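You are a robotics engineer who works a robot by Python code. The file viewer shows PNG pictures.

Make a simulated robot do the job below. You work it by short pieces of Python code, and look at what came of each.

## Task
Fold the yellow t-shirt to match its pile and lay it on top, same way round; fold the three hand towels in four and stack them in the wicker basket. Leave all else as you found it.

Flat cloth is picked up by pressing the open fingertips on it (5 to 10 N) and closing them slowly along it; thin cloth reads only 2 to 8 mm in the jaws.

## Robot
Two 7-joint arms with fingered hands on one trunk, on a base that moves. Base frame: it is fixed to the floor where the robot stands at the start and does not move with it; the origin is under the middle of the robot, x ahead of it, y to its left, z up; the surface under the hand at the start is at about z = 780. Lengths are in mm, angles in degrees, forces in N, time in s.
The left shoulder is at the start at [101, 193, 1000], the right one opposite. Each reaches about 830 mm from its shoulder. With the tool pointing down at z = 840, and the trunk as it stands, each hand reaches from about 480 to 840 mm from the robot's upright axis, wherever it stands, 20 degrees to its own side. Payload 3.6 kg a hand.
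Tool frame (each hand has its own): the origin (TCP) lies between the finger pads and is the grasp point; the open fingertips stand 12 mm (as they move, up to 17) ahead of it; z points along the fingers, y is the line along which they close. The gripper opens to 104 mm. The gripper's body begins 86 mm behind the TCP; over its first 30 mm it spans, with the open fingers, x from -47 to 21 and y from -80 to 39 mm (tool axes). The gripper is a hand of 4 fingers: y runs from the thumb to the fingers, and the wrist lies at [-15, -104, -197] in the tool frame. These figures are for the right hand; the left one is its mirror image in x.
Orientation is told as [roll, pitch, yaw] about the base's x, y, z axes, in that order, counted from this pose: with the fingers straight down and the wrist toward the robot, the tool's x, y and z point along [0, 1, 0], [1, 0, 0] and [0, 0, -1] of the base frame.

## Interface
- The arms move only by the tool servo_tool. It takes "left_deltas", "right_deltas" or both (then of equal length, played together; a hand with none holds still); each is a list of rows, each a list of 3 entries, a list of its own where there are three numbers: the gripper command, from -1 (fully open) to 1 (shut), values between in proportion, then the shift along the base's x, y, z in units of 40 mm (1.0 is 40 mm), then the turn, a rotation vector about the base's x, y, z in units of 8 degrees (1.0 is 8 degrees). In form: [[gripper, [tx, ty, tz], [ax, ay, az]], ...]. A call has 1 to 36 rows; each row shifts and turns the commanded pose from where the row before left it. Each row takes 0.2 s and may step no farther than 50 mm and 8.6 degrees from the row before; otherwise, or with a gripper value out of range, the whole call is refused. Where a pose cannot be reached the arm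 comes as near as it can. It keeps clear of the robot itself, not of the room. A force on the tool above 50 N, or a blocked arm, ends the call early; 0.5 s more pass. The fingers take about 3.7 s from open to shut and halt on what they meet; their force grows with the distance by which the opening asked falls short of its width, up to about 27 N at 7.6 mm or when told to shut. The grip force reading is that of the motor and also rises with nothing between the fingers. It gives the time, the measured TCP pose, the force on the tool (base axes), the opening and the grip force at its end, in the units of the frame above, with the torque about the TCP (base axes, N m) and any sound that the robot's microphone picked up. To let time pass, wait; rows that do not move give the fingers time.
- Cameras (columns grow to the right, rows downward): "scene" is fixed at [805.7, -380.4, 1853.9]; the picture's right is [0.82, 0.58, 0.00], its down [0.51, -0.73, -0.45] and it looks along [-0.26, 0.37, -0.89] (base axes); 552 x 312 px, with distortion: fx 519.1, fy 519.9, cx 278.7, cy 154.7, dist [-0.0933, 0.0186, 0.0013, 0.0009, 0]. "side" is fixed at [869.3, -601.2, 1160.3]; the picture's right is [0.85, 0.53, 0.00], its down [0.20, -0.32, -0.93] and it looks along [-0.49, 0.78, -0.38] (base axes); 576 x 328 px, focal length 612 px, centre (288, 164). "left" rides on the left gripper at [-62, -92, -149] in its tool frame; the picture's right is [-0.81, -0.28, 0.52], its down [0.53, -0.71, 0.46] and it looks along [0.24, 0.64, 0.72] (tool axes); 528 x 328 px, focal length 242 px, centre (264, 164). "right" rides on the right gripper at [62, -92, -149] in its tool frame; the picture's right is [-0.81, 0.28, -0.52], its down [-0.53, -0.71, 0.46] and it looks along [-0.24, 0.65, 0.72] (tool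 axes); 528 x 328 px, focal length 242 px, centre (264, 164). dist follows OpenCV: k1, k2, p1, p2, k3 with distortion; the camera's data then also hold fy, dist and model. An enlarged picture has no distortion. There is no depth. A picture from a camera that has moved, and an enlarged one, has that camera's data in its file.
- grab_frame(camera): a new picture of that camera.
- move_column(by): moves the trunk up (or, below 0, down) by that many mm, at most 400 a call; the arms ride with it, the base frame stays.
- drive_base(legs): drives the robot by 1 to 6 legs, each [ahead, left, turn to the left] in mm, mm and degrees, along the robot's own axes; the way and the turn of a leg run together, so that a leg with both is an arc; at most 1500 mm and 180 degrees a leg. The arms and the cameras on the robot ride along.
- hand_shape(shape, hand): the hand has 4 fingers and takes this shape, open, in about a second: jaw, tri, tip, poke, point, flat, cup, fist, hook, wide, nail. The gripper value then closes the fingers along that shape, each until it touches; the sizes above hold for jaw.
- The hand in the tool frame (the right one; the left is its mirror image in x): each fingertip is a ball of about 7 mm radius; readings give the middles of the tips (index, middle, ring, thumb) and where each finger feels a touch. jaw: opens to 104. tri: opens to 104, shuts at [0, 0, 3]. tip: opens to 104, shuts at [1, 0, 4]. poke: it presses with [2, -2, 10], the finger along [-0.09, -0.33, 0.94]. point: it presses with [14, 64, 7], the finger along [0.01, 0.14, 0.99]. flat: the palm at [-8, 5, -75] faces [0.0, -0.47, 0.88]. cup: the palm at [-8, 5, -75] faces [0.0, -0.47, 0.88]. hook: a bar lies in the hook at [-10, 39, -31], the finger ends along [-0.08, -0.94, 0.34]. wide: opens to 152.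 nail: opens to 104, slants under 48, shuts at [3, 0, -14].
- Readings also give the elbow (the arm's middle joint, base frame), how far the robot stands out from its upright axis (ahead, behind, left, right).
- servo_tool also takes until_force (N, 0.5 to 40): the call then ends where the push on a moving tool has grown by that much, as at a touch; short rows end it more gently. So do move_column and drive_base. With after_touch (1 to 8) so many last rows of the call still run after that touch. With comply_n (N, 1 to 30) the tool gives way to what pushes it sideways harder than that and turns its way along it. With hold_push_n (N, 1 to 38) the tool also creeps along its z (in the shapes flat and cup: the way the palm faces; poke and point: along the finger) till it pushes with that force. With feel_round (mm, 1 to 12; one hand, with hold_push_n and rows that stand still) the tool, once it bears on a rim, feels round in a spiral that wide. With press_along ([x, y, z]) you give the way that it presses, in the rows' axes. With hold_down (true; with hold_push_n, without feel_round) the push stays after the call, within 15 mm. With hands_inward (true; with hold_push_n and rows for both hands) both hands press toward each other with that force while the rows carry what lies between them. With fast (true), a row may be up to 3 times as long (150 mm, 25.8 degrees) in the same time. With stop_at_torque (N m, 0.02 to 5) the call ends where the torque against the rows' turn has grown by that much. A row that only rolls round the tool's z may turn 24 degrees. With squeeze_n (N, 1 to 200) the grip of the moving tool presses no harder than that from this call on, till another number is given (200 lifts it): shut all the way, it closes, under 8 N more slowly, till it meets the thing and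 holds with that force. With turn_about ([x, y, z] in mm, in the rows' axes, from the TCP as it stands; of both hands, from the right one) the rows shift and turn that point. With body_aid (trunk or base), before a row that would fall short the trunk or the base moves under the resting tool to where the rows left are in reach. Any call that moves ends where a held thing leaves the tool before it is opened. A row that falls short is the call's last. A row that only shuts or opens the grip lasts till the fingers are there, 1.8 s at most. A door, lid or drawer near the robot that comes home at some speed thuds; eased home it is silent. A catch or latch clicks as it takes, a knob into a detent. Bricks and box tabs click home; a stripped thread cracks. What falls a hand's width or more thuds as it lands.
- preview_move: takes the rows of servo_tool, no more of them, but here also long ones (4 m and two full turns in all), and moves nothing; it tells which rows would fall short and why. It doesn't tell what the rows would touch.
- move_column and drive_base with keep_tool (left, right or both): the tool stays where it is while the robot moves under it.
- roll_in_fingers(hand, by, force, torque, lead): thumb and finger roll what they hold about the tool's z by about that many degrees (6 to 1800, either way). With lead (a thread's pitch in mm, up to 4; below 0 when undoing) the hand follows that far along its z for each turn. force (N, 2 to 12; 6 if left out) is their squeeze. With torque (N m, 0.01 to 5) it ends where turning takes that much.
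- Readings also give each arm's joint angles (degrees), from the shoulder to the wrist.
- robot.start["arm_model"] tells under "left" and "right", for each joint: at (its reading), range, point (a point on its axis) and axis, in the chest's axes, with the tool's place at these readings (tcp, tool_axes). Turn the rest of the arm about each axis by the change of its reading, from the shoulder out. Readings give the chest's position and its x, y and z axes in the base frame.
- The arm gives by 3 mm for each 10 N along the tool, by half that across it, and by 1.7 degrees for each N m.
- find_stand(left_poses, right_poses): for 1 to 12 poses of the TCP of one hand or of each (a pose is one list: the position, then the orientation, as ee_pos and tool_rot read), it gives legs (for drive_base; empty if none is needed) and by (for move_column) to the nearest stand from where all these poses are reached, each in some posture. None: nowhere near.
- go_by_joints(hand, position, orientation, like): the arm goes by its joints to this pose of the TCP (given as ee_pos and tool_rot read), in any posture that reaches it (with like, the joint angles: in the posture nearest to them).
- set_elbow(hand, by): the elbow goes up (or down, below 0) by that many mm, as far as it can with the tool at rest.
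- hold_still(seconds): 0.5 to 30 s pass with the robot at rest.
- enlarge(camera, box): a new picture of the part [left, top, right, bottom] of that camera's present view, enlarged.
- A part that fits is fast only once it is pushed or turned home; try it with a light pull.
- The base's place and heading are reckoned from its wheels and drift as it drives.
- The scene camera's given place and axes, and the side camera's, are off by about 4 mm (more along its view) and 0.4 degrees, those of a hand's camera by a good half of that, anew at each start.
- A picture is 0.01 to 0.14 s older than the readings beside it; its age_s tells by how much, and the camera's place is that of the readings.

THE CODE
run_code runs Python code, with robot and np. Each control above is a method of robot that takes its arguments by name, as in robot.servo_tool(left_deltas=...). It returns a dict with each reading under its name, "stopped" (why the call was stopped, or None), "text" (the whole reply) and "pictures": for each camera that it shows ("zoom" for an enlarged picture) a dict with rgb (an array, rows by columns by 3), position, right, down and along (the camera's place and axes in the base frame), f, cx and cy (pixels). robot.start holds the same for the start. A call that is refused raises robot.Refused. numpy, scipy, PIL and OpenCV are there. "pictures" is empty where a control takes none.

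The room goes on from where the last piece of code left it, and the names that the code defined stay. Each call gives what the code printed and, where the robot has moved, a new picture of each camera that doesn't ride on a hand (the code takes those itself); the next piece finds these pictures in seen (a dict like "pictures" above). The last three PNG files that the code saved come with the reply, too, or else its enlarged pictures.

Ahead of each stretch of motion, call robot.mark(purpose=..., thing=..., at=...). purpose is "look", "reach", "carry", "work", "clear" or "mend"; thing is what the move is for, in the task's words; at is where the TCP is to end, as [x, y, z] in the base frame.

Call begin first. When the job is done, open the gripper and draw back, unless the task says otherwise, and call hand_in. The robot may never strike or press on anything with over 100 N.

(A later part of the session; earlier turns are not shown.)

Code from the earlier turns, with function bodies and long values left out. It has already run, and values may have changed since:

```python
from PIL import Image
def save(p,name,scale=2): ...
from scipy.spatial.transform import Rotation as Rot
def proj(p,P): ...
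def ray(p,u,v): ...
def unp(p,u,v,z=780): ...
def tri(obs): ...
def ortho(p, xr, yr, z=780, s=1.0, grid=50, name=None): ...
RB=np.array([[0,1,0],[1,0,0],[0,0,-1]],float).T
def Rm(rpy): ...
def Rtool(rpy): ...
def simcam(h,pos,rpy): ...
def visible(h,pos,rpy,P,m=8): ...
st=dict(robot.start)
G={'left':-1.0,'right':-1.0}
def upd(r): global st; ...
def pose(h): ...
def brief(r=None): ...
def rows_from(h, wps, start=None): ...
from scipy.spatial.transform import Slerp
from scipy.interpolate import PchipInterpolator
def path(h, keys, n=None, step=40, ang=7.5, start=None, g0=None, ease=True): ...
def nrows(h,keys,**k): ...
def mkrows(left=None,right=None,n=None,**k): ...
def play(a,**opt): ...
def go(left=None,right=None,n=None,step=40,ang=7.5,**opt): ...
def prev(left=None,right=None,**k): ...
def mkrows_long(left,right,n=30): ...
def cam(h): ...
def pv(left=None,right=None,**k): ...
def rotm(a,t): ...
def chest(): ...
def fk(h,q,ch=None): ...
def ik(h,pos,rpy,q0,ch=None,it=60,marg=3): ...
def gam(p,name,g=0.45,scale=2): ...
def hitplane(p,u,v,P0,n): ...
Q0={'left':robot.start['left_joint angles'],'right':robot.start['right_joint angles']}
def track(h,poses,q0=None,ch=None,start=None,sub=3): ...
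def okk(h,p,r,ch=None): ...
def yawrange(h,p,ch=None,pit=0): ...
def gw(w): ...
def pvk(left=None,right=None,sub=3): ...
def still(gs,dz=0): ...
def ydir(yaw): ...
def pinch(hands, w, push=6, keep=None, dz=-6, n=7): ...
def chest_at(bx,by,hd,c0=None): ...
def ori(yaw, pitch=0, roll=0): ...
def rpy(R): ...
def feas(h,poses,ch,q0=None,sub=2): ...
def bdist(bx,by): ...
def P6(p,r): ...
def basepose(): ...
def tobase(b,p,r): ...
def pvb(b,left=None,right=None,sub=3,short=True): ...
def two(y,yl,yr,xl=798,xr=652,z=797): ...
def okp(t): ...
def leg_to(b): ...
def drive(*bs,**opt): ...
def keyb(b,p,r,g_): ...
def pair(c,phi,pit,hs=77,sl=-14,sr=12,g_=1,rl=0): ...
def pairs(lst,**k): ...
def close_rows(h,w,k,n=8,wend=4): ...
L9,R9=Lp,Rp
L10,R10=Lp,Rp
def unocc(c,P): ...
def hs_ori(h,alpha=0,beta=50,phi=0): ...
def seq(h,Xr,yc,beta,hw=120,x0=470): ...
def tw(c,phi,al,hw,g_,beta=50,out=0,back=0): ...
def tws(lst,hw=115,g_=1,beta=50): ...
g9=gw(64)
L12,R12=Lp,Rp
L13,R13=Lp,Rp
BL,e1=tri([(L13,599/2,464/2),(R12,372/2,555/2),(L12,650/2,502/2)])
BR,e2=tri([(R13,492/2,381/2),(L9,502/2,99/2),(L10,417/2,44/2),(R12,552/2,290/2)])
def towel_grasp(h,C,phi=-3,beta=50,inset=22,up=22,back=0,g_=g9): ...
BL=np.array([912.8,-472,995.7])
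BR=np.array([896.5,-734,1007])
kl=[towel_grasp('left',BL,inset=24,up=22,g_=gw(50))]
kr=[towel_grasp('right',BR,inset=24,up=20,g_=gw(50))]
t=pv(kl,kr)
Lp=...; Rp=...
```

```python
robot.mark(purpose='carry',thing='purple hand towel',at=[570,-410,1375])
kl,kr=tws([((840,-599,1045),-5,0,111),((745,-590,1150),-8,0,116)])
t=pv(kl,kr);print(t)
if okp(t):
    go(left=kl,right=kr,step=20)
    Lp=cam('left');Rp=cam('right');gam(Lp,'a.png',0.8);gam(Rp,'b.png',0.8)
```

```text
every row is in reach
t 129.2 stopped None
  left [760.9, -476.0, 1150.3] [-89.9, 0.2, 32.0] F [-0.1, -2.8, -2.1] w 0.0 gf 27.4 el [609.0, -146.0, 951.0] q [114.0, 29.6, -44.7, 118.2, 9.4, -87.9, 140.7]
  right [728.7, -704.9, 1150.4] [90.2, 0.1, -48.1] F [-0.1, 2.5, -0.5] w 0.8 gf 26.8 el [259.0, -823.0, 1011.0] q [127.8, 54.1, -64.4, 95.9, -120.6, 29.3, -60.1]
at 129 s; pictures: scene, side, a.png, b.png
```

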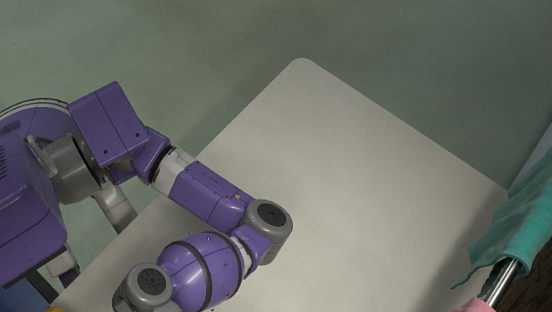

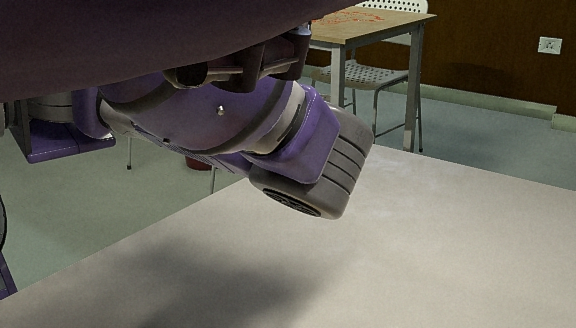

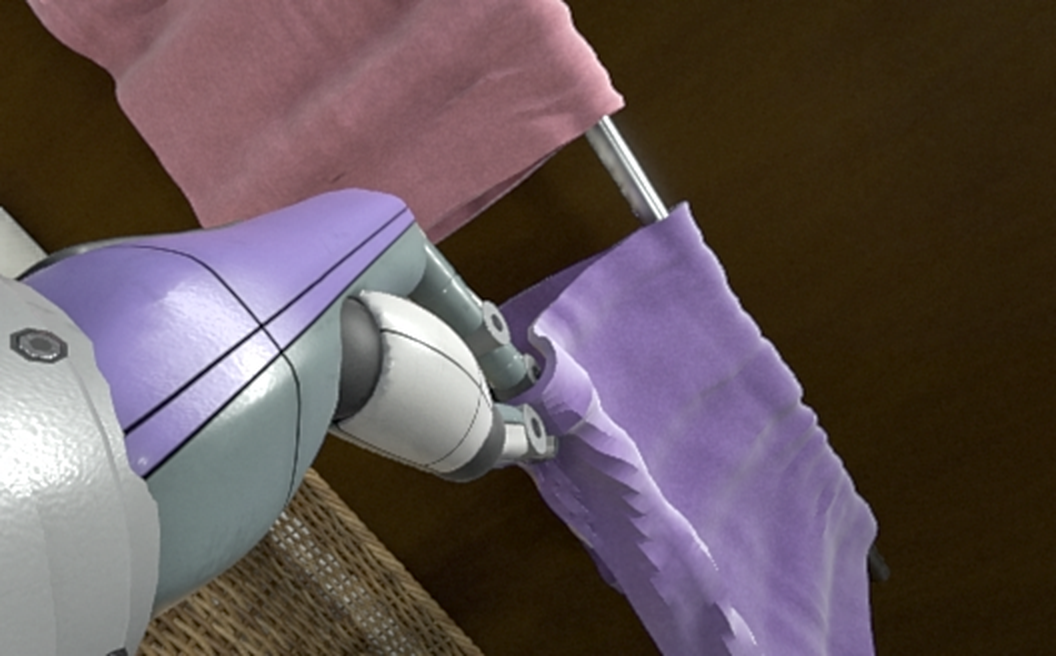

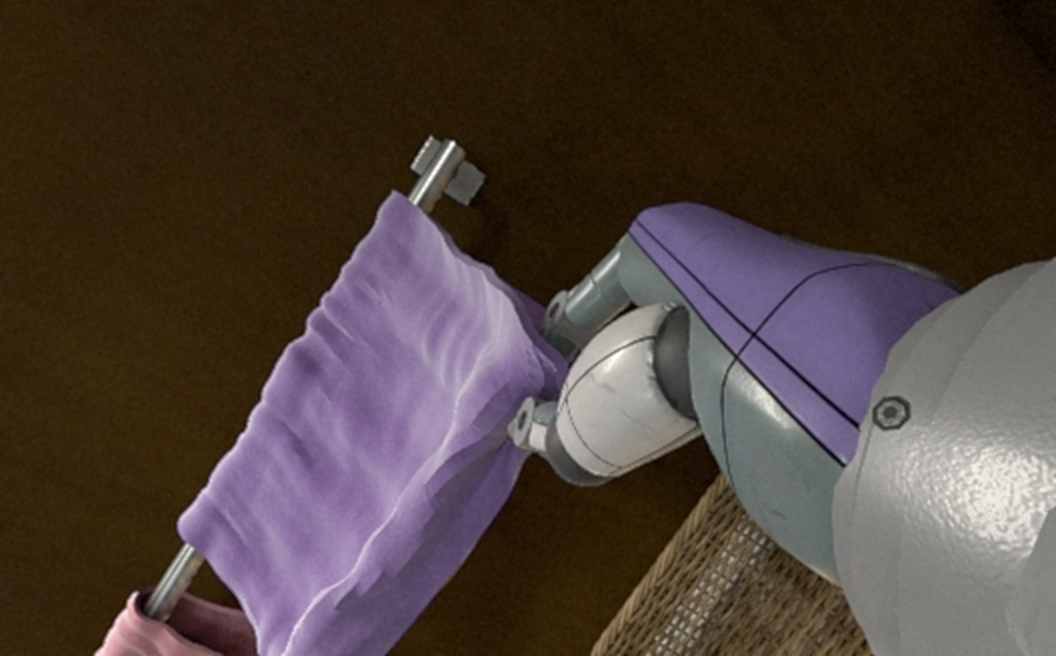

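```python
kl,kr=tws([((660,-558,1275),-14,5,114),((560,-505,1375),-21,5,114)])
t=pv(kl,kr);print(t)
if okp(t):
    go(left=kl,right=kr,step=20)
    Lp=cam('left');Rp=cam('right');gam(Lp,'a.png',0.8);gam(Rp,'b.png',0.8)
```

```text
every row is in reach
t 133.5 stopped None
  left [600.8, -397.9, 1374.8] [-86.8, 3.6, 19.2] F [0.4, -1.7, -1.2] w 0.0 gf 27.0 el [575.0, -138.0, 1147.0] q [154.0, 27.4, -30.3, 105.6, 52.0, -108.3, 132.0]
  right [519.5, -612.1, 1374.8] [86.8, 3.5, -61.0] F [0.3, 1.3, -1.1] w 0.7 gf 26.9 el [262.0, -784.0, 1144.0] q [159.5, 43.3, -41.1, 104.8, -113.6, 94.0, -47.8]
at 134 s; pictures: scene, side, a.png, b.png
```

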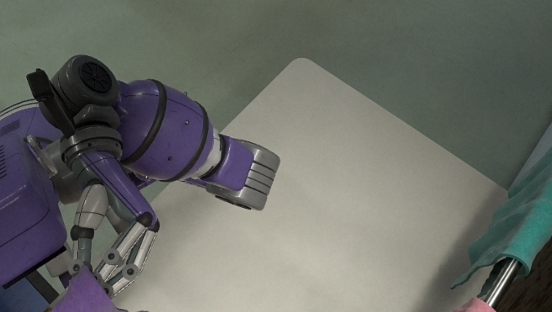

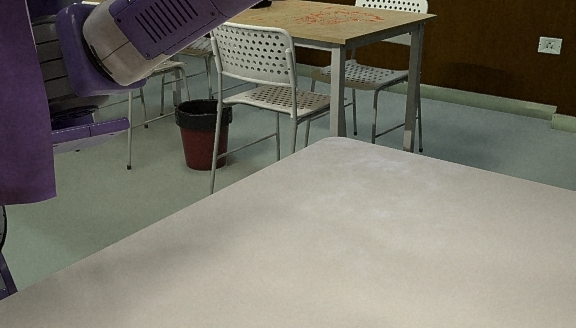

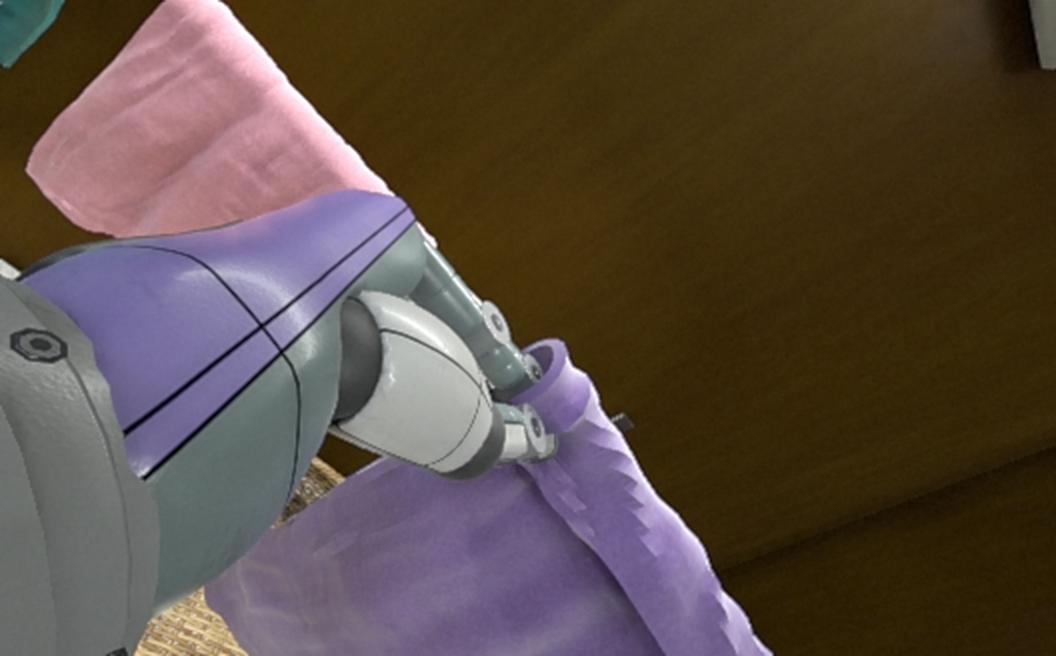

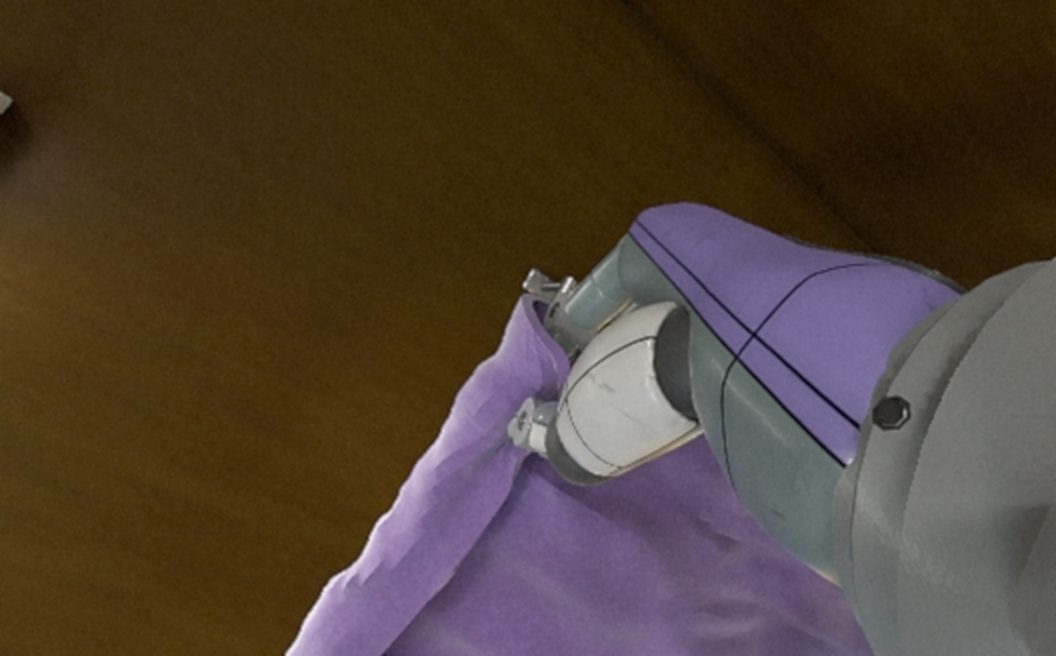

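```python
def U(phi): return np.array([np.cos(np.radians(phi)),np.sin(np.radians(phi)),0])
def slay(N,phi,hw=114):
    N=np.array([N[0],N[1],0.]);u=U(phi)
    return tws([(N-45*u+[0,0,1200],phi,25),(N+90*u+[0,0,1065],phi,35),(N+215*u+[0,0,945],phi,45),(N+110*u+[0,0,870],phi,65),(N+22*u+[0,0,812],phi,80)],hw=hw)
def midpinch(N,phi,sl=-10,sr=12):
    N=np.array([N[0],N[1],0.]);u=U(phi)
    return pairs([(N+115*u+[0,0,870],phi-90,0),(N+115*u+[0,0,793],phi-90,0),(N+115*u+[0,0,900],phi-88,-5)],hs=90,sl=sl,sr=sr)
def basket(sl,sr,pit,yc=-650):
    return pairs([((735,yc,1040),-4,pit),((735,yc,940),-4,pit),((858,yc-8,812),-4,pit)],hs=90,sl=sl,sr=sr)
def fe(kk,b,q0s):
    ch=chest_at(*b);w=0
    for h,k in zip(('left','right'),kk):
        w=max(w,feas(h,[(a[0],a[1]) for a in k],ch,q0=q0s[h],sub=3)[0])
    return w
qn={h:st[h+'_joint angles'] for h in('left','right')}
for b in((165,-305,-22),(165,-305,-14),(165,-305,-6),(180,-305,-14)):
    print(b,round(bdist(*b[:2])),'basket',[(sl,sr,pit,round(fe(basket(sl,sr,pit),b,Q0),1)) for sl,sr,pit in((-8,2,-20),(-8,2,-30),(-15,-8,-20),(-15,-8,-30))])
    for N,phi in(((610,-270),-4),((610,-270),10),((640,-280),-4),((620,-240),-4),((640,-280),10)):
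        print('    ',N,phi,'slay',round(fe(slay(N,phi),b,qn),1),'mid',round(fe(midpinch(N,phi),b,Q0),1))
```

```text
(165, -305, -22) 154 basket [(-8, 2, -20, np.float64(0.1)), (-8, 2, -30, np.float64(0.1)), (-15, -8, -20, np.float64(0.1)), (-15, -8, -30, np.float64(0.1))]
     (610, -270) -4 slay 1.1 mid 22.6
     (610, -270) 10 slay 18.5 mid 18.0
     (640, -280) -4 slay 0.1 mid 23.0
     (620, -240) -4 slay 0.1 mid 32.8
     (640, -280) 10 slay 14.7 mid 17.8
(165, -305, -14) 154 basket [(-8, 2, -20, np.float64(0.1)), (-8, 2, -30, np.float64(0.1)), (-15, -8, -20, np.float64(0.1)), (-15, -8, -30, np.float64(0.1))]
     (610, -270) -4 slay 0.1 mid 7.5
     (610, -270) 10 slay 11.5 mid 2.6
     (640, -280) -4 slay 0.1 mid 7.6
     (620, -240) -4 slay 0.1 mid 16.8
     (640, -280) 10 slay 7.6 mid 2.0
(165, -305, -6) 154 basket [(-8, 2, -20, np.float64(0.1)), (-8, 2, -30, np.float64(0.1)), (-15, -8, -20, np.float64(0.2)), (-15, -8, -30, np.float64(0.1))]
     (610, -270) -4 slay 0.1 mid 0.2
     (610, -270) 10 slay 4.1 mid 0.0
     (640, -280) -4 slay 0.1 mid 1.0
     (620, -240) -4 slay 0.2 mid 2.6
     (640, -280) 10 slay 0.3 mid 0.3
(180, -305, -14) 139 basket [(-8, 2, -20, np.float64(0.1)), (-8, 2, -30, np.float64(0.1)), (-15, -8, -20, np.float64(0.1)), (-15, -8, -30, np.float64(0.0))]
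     (610, -270) -4 slay 0.1 mid 6.3
     (610, -270) 10 slay 13.8 mid 1.7
     (640, -280) -4 slay 0.1 mid 6.1
     (620, -240) -4 slay 0.2 mid 15.5
     (640, -280) 10 slay 9.9 mid 0.8
at 134 s; pictures: none, as the robot has not moved
```

```python
WS=(165,-300,-6)
for N,phi in(((620,-285),-2),((610,-280),0)):
    print('slay',pvb(WS,*slay(N,phi)))
    a=slay(N,phi);m=midpinch(N,phi);b_=basket(-8,2,-22)
    lift=pairs([((725,-310,980),-65,-12),((720,-430,1040),-30,-20),((730,-640,1040),-4,-22)],hs=90,sl=-10,sr=8)
    kl=[a[0][-1]]+m[0]+lift[0]+b_[0][1:];kr=[a[1][-1]]+m[1]+lift[1]+b_[1][1:]
    print('rest',pvb(WS,kl,kr))
```

```text
slay every row is in reach
rest left hand would fall short: row 4, 5, 6, 7, 8, 9, 10, 11, 12, 13, 14, 15, 16, 17, 18 (row 4: joint 6, 7 at its end (1 is at the shoulder); short by 42.0 mm and 34.0 degrees) | right hand would fall short: row 15, 16, 17, 18 (row 15: the arm would meet the robot's body; short by 33.0 mm and 7.0 degrees)
slay every row is in reach
rest left hand would fall short: row 4, 5, 6, 7, 8, 9, 10, 11, 12, 13, 14, 15, 16, 17, 18 (row 4: joint 6, 7 at its end (1 is at the shoulder); short by 47.0 mm and 37.0 degrees) | right hand would fall short: row 15, 16, 17, 18 (row 15: the arm would meet the robot's body; short by 37.0 mm and 7.0 degrees)
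at 137 s; pictures: scene, side
```

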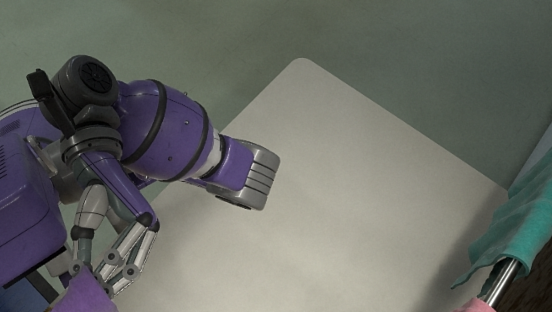

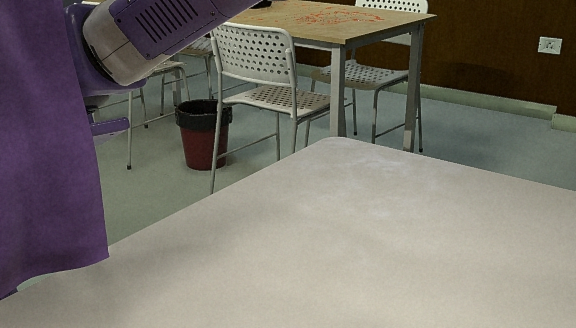

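```python
N=(615,-283);phi=-2
a=slay(N,phi);m=midpinch(N,phi);b_=basket(-8,2,-22)
lift=pairs([((728,-370,965),-68,-10),((725,-450,1040),-30,-20),((730,-640,1040),-4,-22)],hs=90,sl=-10,sr=8)
kl=[a[0][-1],((740,-170,900),(0,0,0),1)]+m[0]+lift[0]+b_[0][1:];kr=[a[1][-1],((600,-380,900),(0,0,-80),1)]+m[1]+lift[1]+b_[1][1:]
t=pvb(WS,kl,kr);print(t)
robot.mark(purpose='carry',thing='purple hand towel',at=[575,-169,1200])
r=drive(WS)
S=cam('scene');D=cam('side');save(S,'a.png');save(D,'b.png')
```

```text
every row is in reach
t 141.2 stopped None
  left [640.6, -254.4, 1374.5] [-86.8, 3.6, 35.2] F [0.4, -1.7, -1.2] w 0.0 gf 26.4 el [543.0, -12.0, 1146.0] q [153.9, 27.4, -30.3, 105.7, 51.9, -108.2, 132.0]
  right [621.6, -482.6, 1374.8] [86.8, 3.4, -44.9] F [-0.1, 1.5, -1.2] w 0.7 gf 26.8 el [421.0, -720.0, 1143.0] q [159.4, 43.4, -41.1, 104.9, -113.6, 93.9, -47.7]
base [167.7, -302.1, -5.8] [252.9, -307.6, 1011.6]
at 142 s; pictures: scene, side, a.png, b.png
```

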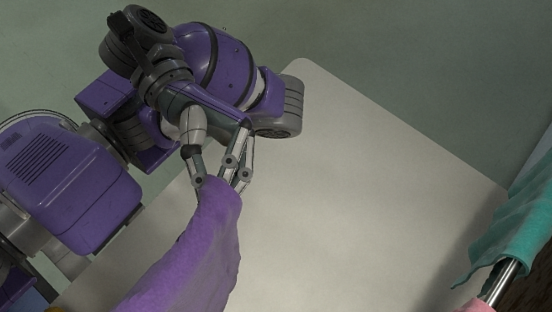

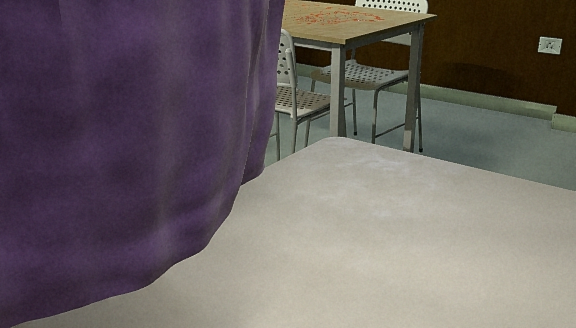

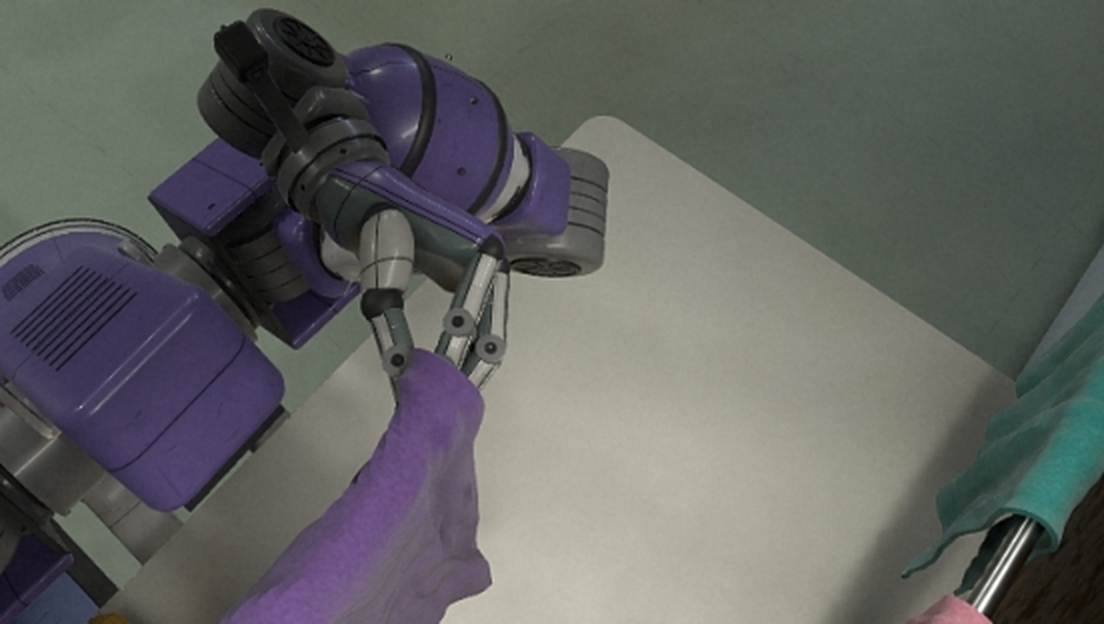

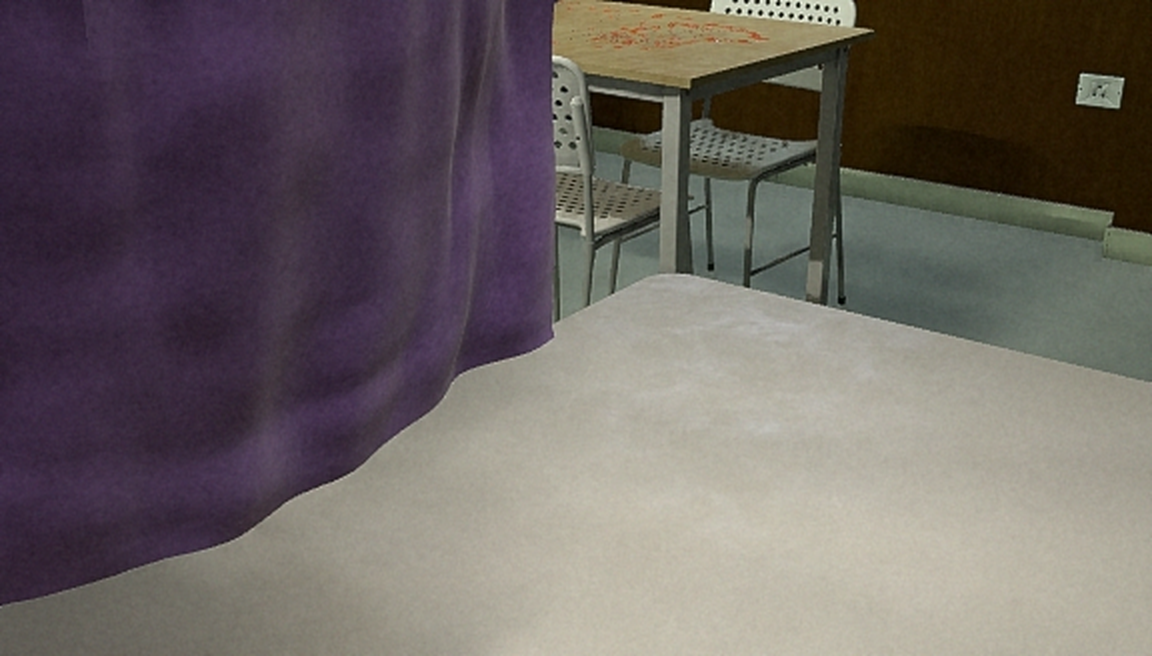

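```python
print(tri([(S,490/2,583/2),(D,553/2,337/2)]),tri([(seen['scene'],240,258),(seen['side'],263,171)]))
for u,v in((455,376),(350,475),(230,542),(0,605)):
    print(hitplane(D,u/2,v/2,(660,0,0),(1,0,0)),hitplane(D,u/2,v/2,(690,0,0),(1,0,0)))
```

```text
(array([ 649.5, -262.3,  991.4]), [3.6396661746541104, 3.639666174653963]) (array([ 603.4, -215.6,  962.5]), [2.149634266226313, 2.1496342662264656])
[ 660.  -338.1 1008.1] [ 690.  -375.8 1029.9]
[ 660.  -385.7  996.8] [ 690.  -416.6 1020.2]
[ 660.  -428.8  998.4] [ 690.  -453.5 1021.6]
[ 660.  -487.9 1015. ] [ 690.  -504.1 1035.8]
at 142 s; pictures: none, as the robot has not moved
```

```python
robot.mark(purpose='work',thing='purple hand towel',at=[637,-169,812])
def tl(lst,y0,phi,hw=114,g_=1):
    # (x along the lay, z, alpha); the lay runs through (615,y0) at angle phi
    return tws([(np.array([615,y0,z])+(x-615)*U(phi),phi,al) for x,z,al in lst],hw=hw,g_=g_)
kl,kr=tl([(590,1260,18),(570,1176,25),(603,1160,27),(720,1052,36),(828,950,45)],-283,-2)
t=pv(kl,kr);print(t)
if okp(t):
    go(left=kl,right=kr,step=22)
    Lp=cam('left');Rp=cam('right');gam(Lp,'a.png',0.8);gam(Rp,'b.png',0.8)
    ortho(cam('side'),(540,900),(-480,-80),z=783,s=2,name='c.png')
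```

```text
every row is in reach
t 148.4 stopped None
  left [831.1, -176.9, 949.8] [-57.1, 32.8, 47.8] F [0.5, -0.9, -0.4] w 0.0 gf 27.6 el [504.0, 105.0, 956.0] q [110.1, 55.0, -49.9, 107.8, 62.9, -77.3, 133.4]
  right [823.7, -404.4, 949.7] [57.5, 32.9, -51.8] F [-0.6, 1.1, -0.9] w 0.7 gf 26.4 el [496.0, -693.0, 978.0] q [120.7, 37.0, -64.4, 101.9, -121.2, 75.6, -37.8]
at 149 s; pictures: scene, side, a.png, b.png, c.png
```

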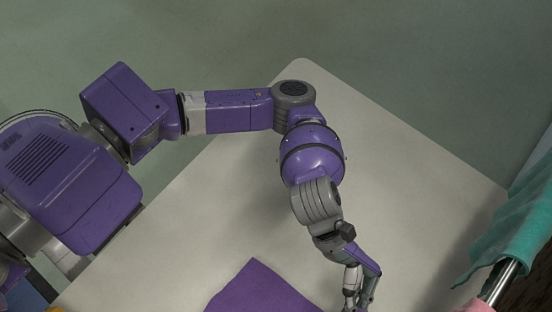

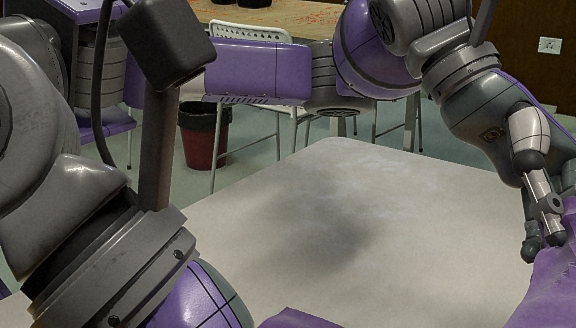

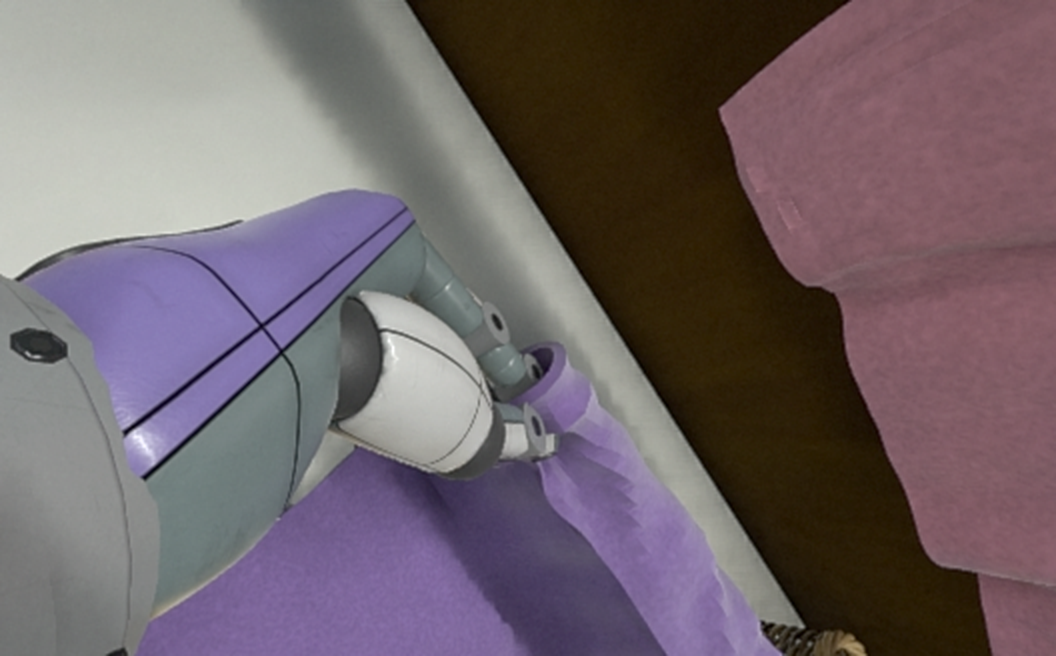

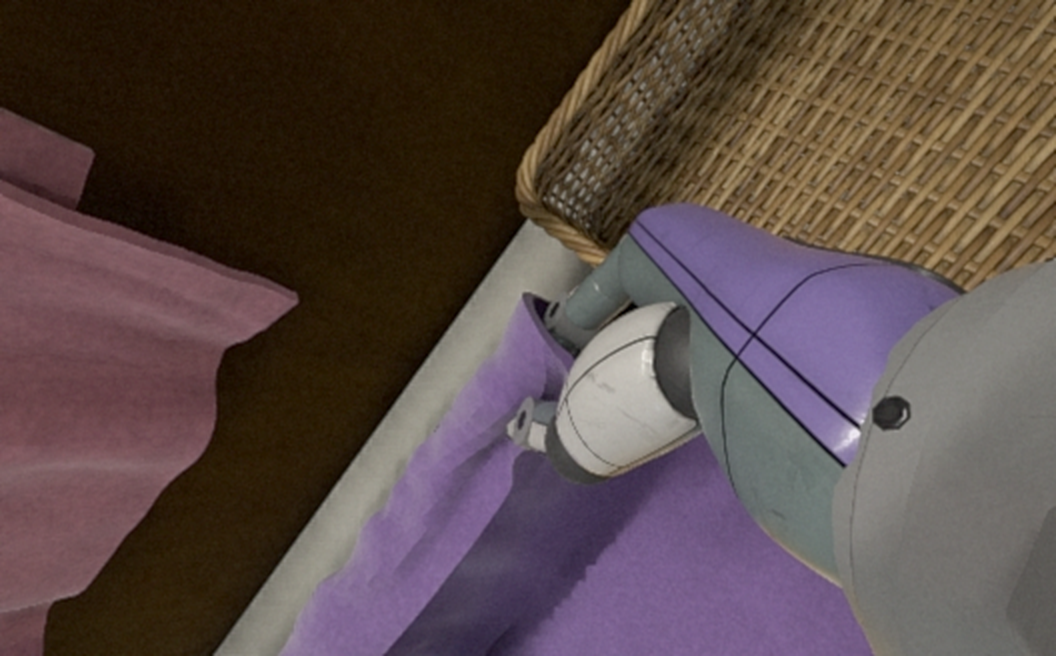

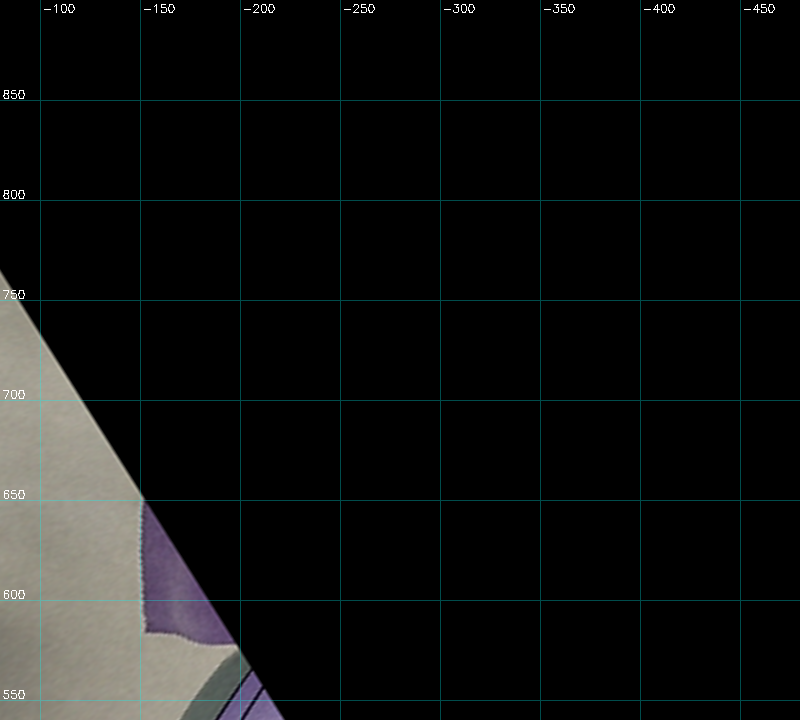

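```python
kl,kr=tl([(762,948,50),(700,920,60),(648,872,72),(625,842,78)],-281,-2)
t=pv(kl,kr);print(t)
if okp(t):
    go(left=kl,right=kr,step=20,ang=5)
    Lp=cam('left');Rp=cam('right');gam(Lp,'a.png',0.8);gam(Rp,'b.png',0.8)
    a=ortho(Lp,(520,880),(-460,-100),z=783,s=1.5);b=ortho(Rp,(520,880),(-460,-100),z=783,s=1.5);Image.fromarray(np.hstack([a,b])).save('c.png')
```

```text
every row is in reach
t 152.0 stopped None
  left [629.3, -166.8, 842.3] [-18.3, 48.6, 74.4] F [0.7, -1.0, 0.7] w 0.0 gf 27.1 el [431.0, 158.0, 963.0] q [101.2, 71.5, -50.8, 133.3, 88.8, -88.4, 151.5]
  right [620.9, -395.0, 841.9] [18.3, 48.5, -78.2] F [-0.7, 0.9, -0.7] w 0.7 gf 26.7 el [456.0, -731.0, 950.0] q [112.2, 46.4, -63.3, 128.3, -97.4, 92.8, -17.0]
at 152 s; pictures: scene, side, a.png, b.png, c.png
```

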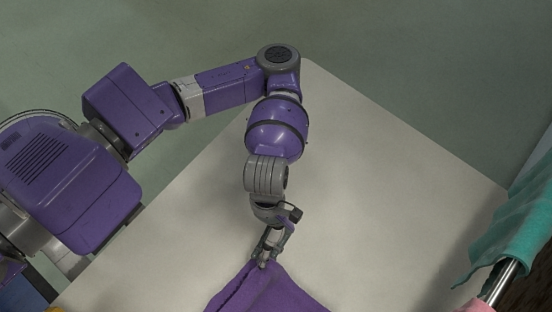

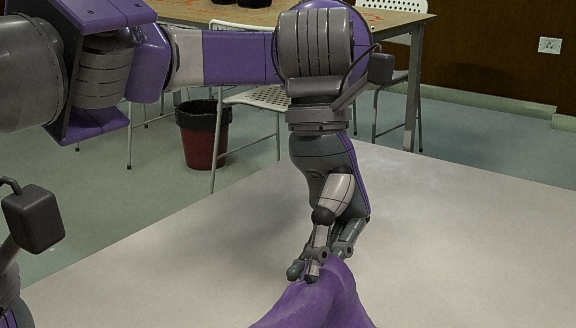

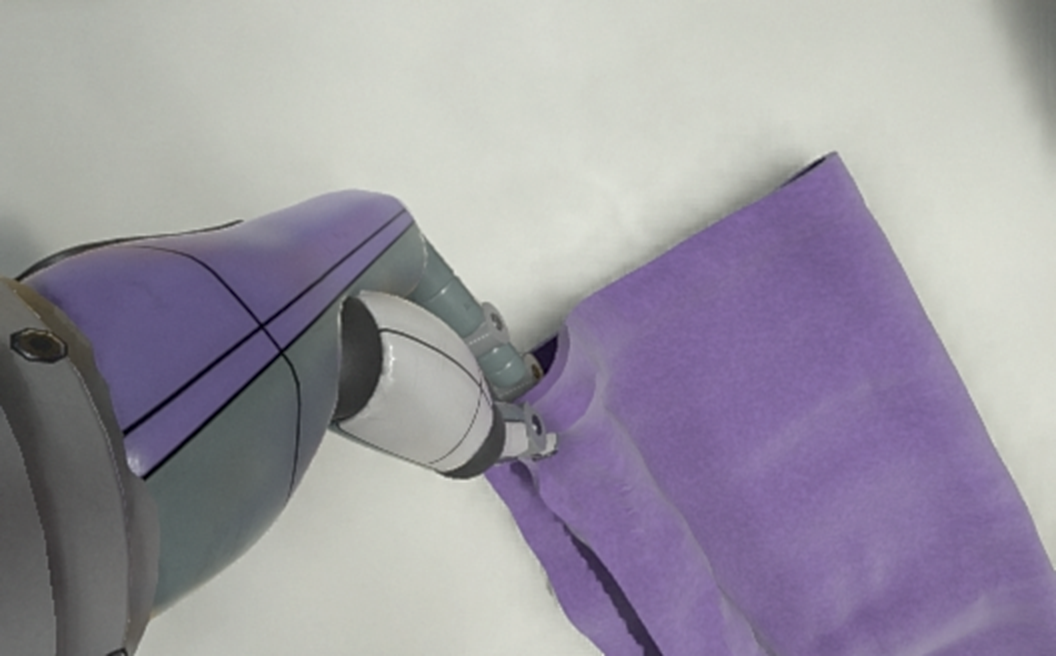

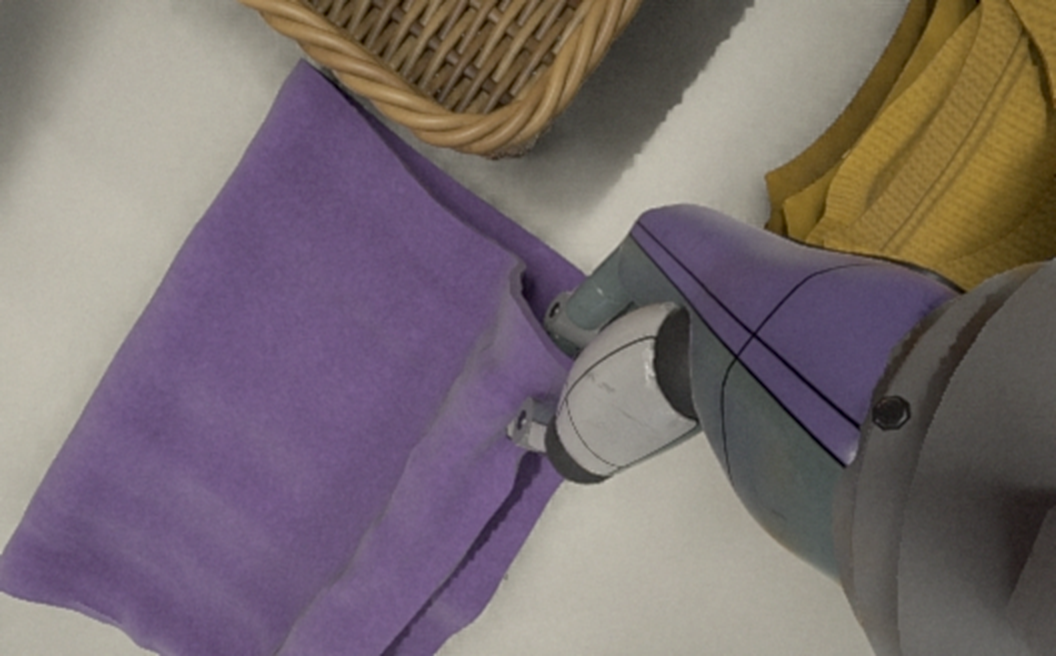

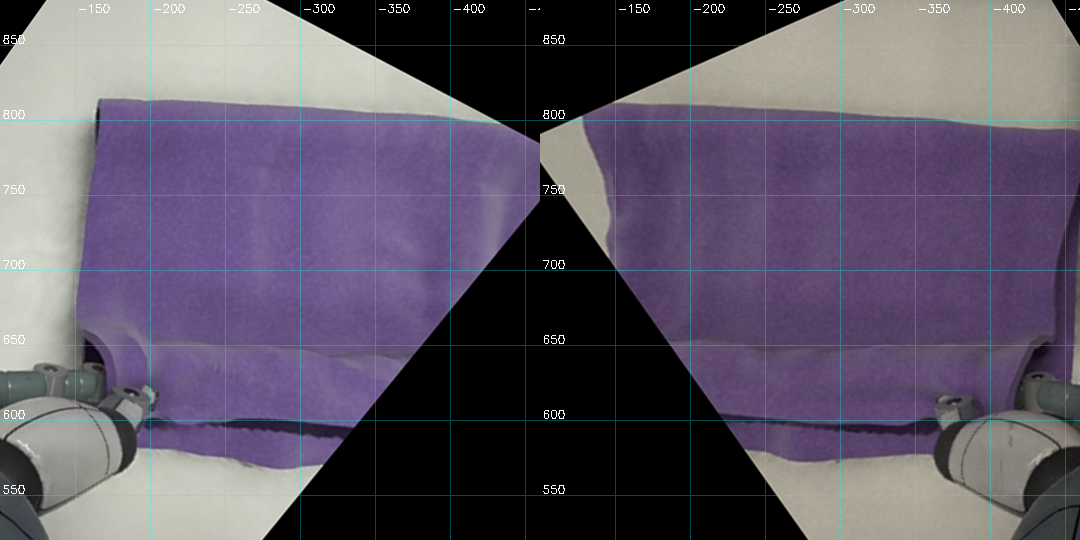

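```python
kl,kr=tws([((604,-298,822),-2.5,83),((597,-302,813),-2.5,85)],hw=115)
t=pv(kl,kr);print(t)
if okp(t):
    go(left=kl,right=kr,step=10,ang=4)
    robot.mark(purpose='clear',thing='purple hand towel',at=[620,-130,880])
    g10=gw(22)
    kl,kr=tws([((597,-302,819),-2.5,85)],hw=110,g_=g10)
    go(left=kl,right=kr,n=3)
    kl,kr=tws([((597,-302,822),-2.5,85,150),((600,-300,835),-2.5,85,172),((615,-290,885),-2.5,85,172)],g_=g10)
    print(pv(kl,kr))
    go(left=kl,right=kr,step=16)
    Lp=cam('left');Rp=cam('right');gam(Lp,'a.png',0.8);gam(Rp,'b.png',0.8)
    a=ortho(Lp,(520,880),(-490,-100),z=787,s=1.5);b=ortho(Rp,(520,880),(-490,-100),z=787,s=1.5);Image.fromarray(np.hstack([a,b])).save('c.png')
```

```text
every row is in reach
t 153.7 stopped None
  left [601.4, -187.5, 812.8] [-8.0, 49.7, 81.0] F [0.9, -1.4, 0.9] w 0.0 gf 27.2 el [445.0, 148.0, 948.0] q [98.9, 67.9, -53.4, 134.7, 89.6, -90.1, 155.6]
  right [591.9, -417.0, 814.0] [7.5, 49.6, -86.3] F [-0.5, 1.8, -0.5] w 0.7 gf 27.0 el [432.0, -748.0, 940.0] q [108.2, 51.5, -63.3, 129.8, -92.9, 92.4, -19.2]
t 154.9 stopped None
  left [602.3, -191.6, 818.8] [-8.1, 49.6, 81.5] F [0.9, -0.2, 0.9] w 25.9 gf 0.0 el [450.0, 145.0, 948.0] q [100.0, 66.7, -53.1, 134.7, 90.1, -91.3, 157.3]
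  right [591.8, -412.3, 818.4] [7.5, 49.6, -86.8] F [-0.6, 0.3, -0.6] w 22.9 gf 0.0 el [436.0, -746.0, 946.0] q [110.1, 50.9, -64.6, 129.9, -92.2, 92.1, -17.5]
every row is in reach
t 157.5 stopped None
  left [622.7, -118.8, 885.5] [-7.5, 50.0, 81.9] F [0.8, -0.1, 0.9] w 23.6 gf 0.0 el [416.0, 167.0, 979.0] q [104.3, 75.1, -44.6, 124.8, 102.6, -98.4, 142.8]
  right [607.9, -462.0, 885.2] [8.0, 49.8, -86.4] F [-0.8, 0.5, -0.5] w 22.0 gf 0.1 el [419.0, -763.0, 975.0] q [116.0, 55.7, -57.3, 123.4, -81.6, 98.6, -26.3]
at 157 s; pictures: scene, side, a.png, b.png, c.png
```

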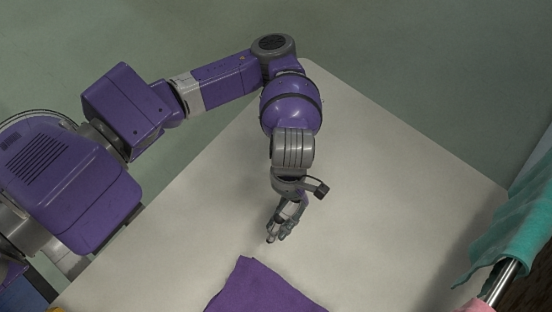

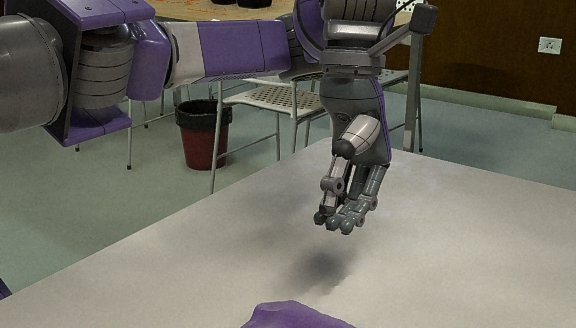

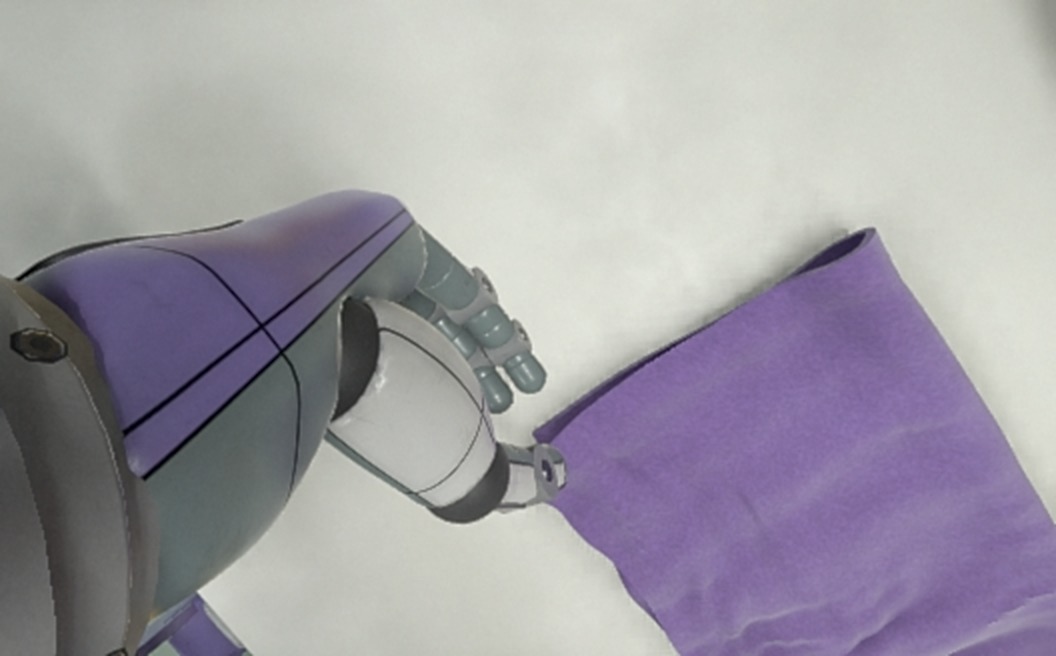

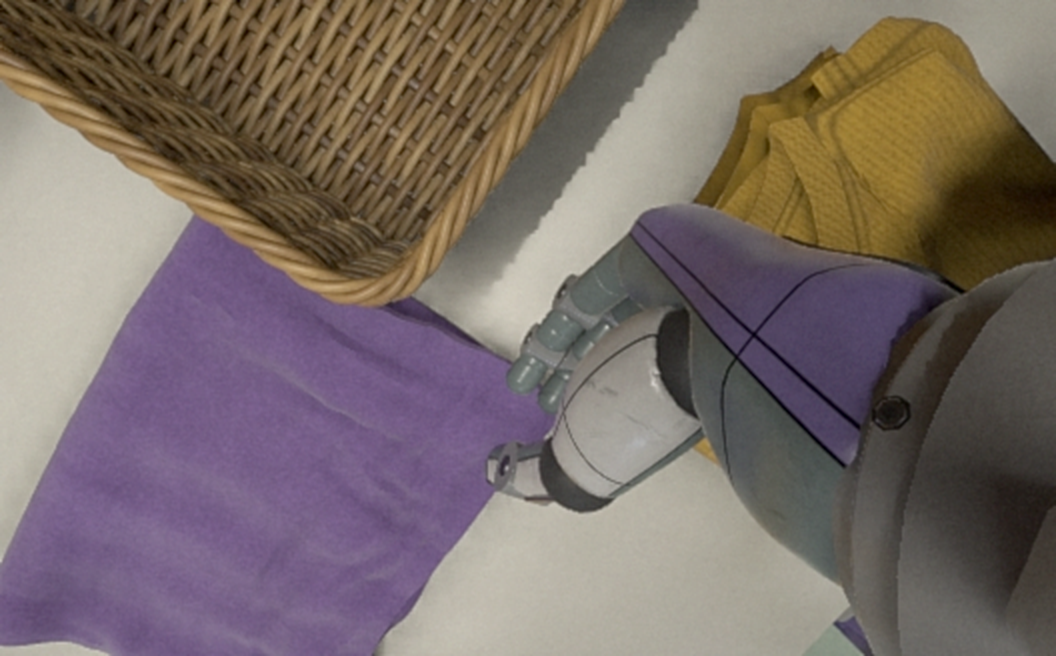

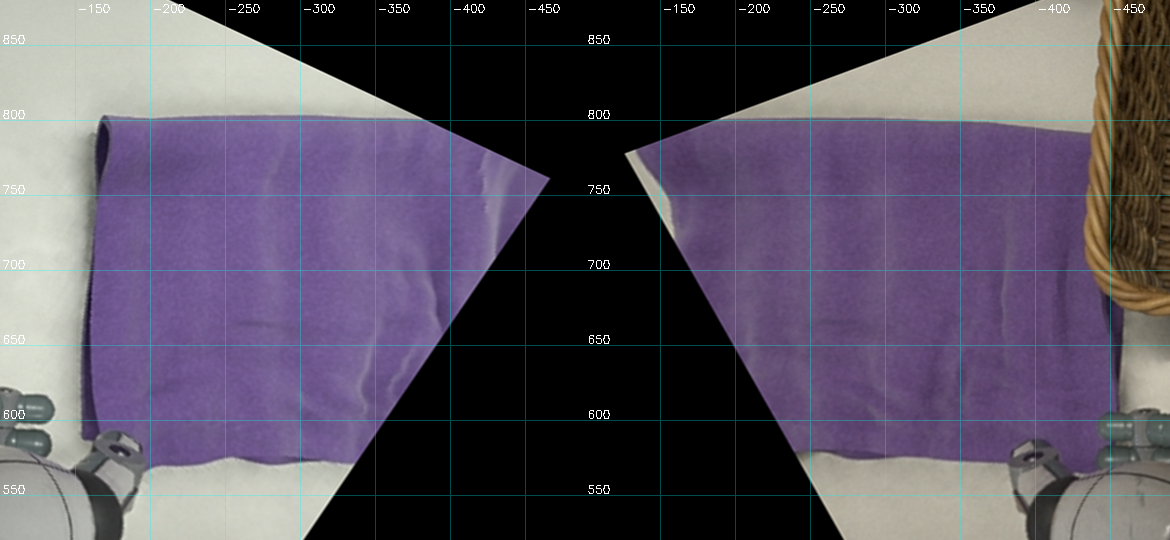

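```python
g11=gw(36)
def mid_approach(c,phi,hs=90):
    a,b=pair((c[0],c[1],805),phi,0,hs=hs,sl=-8,sr=10,g_=g11)
    up=np.array([0,0,45.])
    pl=pose('left')[0];pr=pose('right')[0]
    kl=[((pl+a[0])/2+[30,20,55],rpy(ori(-5,15)),g11),(a[0]+up,a[1],g11),a]
    kr=[(pr*0.7+b[0]*0.3+[0,0,25],rpy(ori(-84,35)),g11),(b[0]+up,b[1],g11),b]
    return kl,kr
def sync(kl,kr,step=40,ang=7.5):
    # both hands pass their k-th key at the same row
    ws={'left':[],'right':[]};cur={h:pose(h) for h in ws};P={};Rs={};gs={};d=np.zeros(len(kl))
    for h,ks in(('left',kl),('right',kr)):
        P[h]=np.array([cur[h][0]]+[k[0] for k in ks],float);Rs[h]=Rot.from_matrix([Rm(cur[h][1])]+[Rm(k[1]) for k in ks]);gs[h]=[G[h]]+[k[2] for k in ks]
        d=np.maximum(d,[max(np.linalg.norm(P[h][i+1]-P[h][i])/step,np.degrees((Rs[h][i+1]*Rs[h][i].inv()).magnitude())/ang,0.3) for i in range(len(ks))])
    t=np.concatenate([[0],np.cumsum(d)]);n=int(np.ceil(t[-1]*1.05))
    while True:
        ts=np.linspace(0,t[-1],n+1)[1:];a={}
        for h in ws:
            f=PchipInterpolator(t,P[h]);sl=Slerp(t,Rs[h])
            a[h+'_deltas']=rows_from(h,[(f(x),sl(min(x,t[-1])).as_matrix(),float(np.interp(x,t,gs[h]))) for x in ts])
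        if all(np.linalg.norm(r[1])*40<49 and np.linalg.norm(r[2])*8<8.5 for v in a.values() for r in v):return a
        n+=1
def go2(kl,kr,step=40,ang=7.5,**opt):
    a=sync(kl,kr,step,ang);n=len(a['left_deltas'])
    b=a if n<=36 else sync(kl,kr,48,8.3)
    if len(b['left_deltas'])<=36:
        t=robot.preview_move(**b)['text'];t=' | '.join(l for l in t.split('\n') if 'fingertips' not in l)
    else: t=pvb(None,kl,kr)
    print(n,'rows;',t)
    if not okp(t):return None
    r=play(a,**opt);brief();return r
robot.mark(purpose='reach',thing='purple hand towel',at=[777,-313,793])
kl,kr=mid_approach((687,-310),-92)
r=go2(kl,kr,ang=8)
if r:
    Lp=cam('left');Rp=cam('right');gam(Lp,'a.png',0.8);gam(Rp,'b.png',0.8)
```

```text
27 rows; every row is in reach
t 163.4 stopped None
  left [776.9, -313.2, 804.4] [0.2, -0.4, -100.2] F [0.0, -0.4, 0.2] w 36.4 gf 0.0 el [585.0, -41.0, 937.0] q [112.9, 24.4, -60.9, 67.8, 99.0, -83.6, -55.2]
  right [596.9, -306.1, 804.7] [0.2, 0.1, -82.2] F [-1.2, -0.5, -0.4] w 34.9 gf 0.1 el [555.0, -487.0, 1066.0] q [141.5, -2.9, -101.8, 98.9, -81.3, 112.7, -4.7]
at 164 s; pictures: scene, side, a.png, b.png
```

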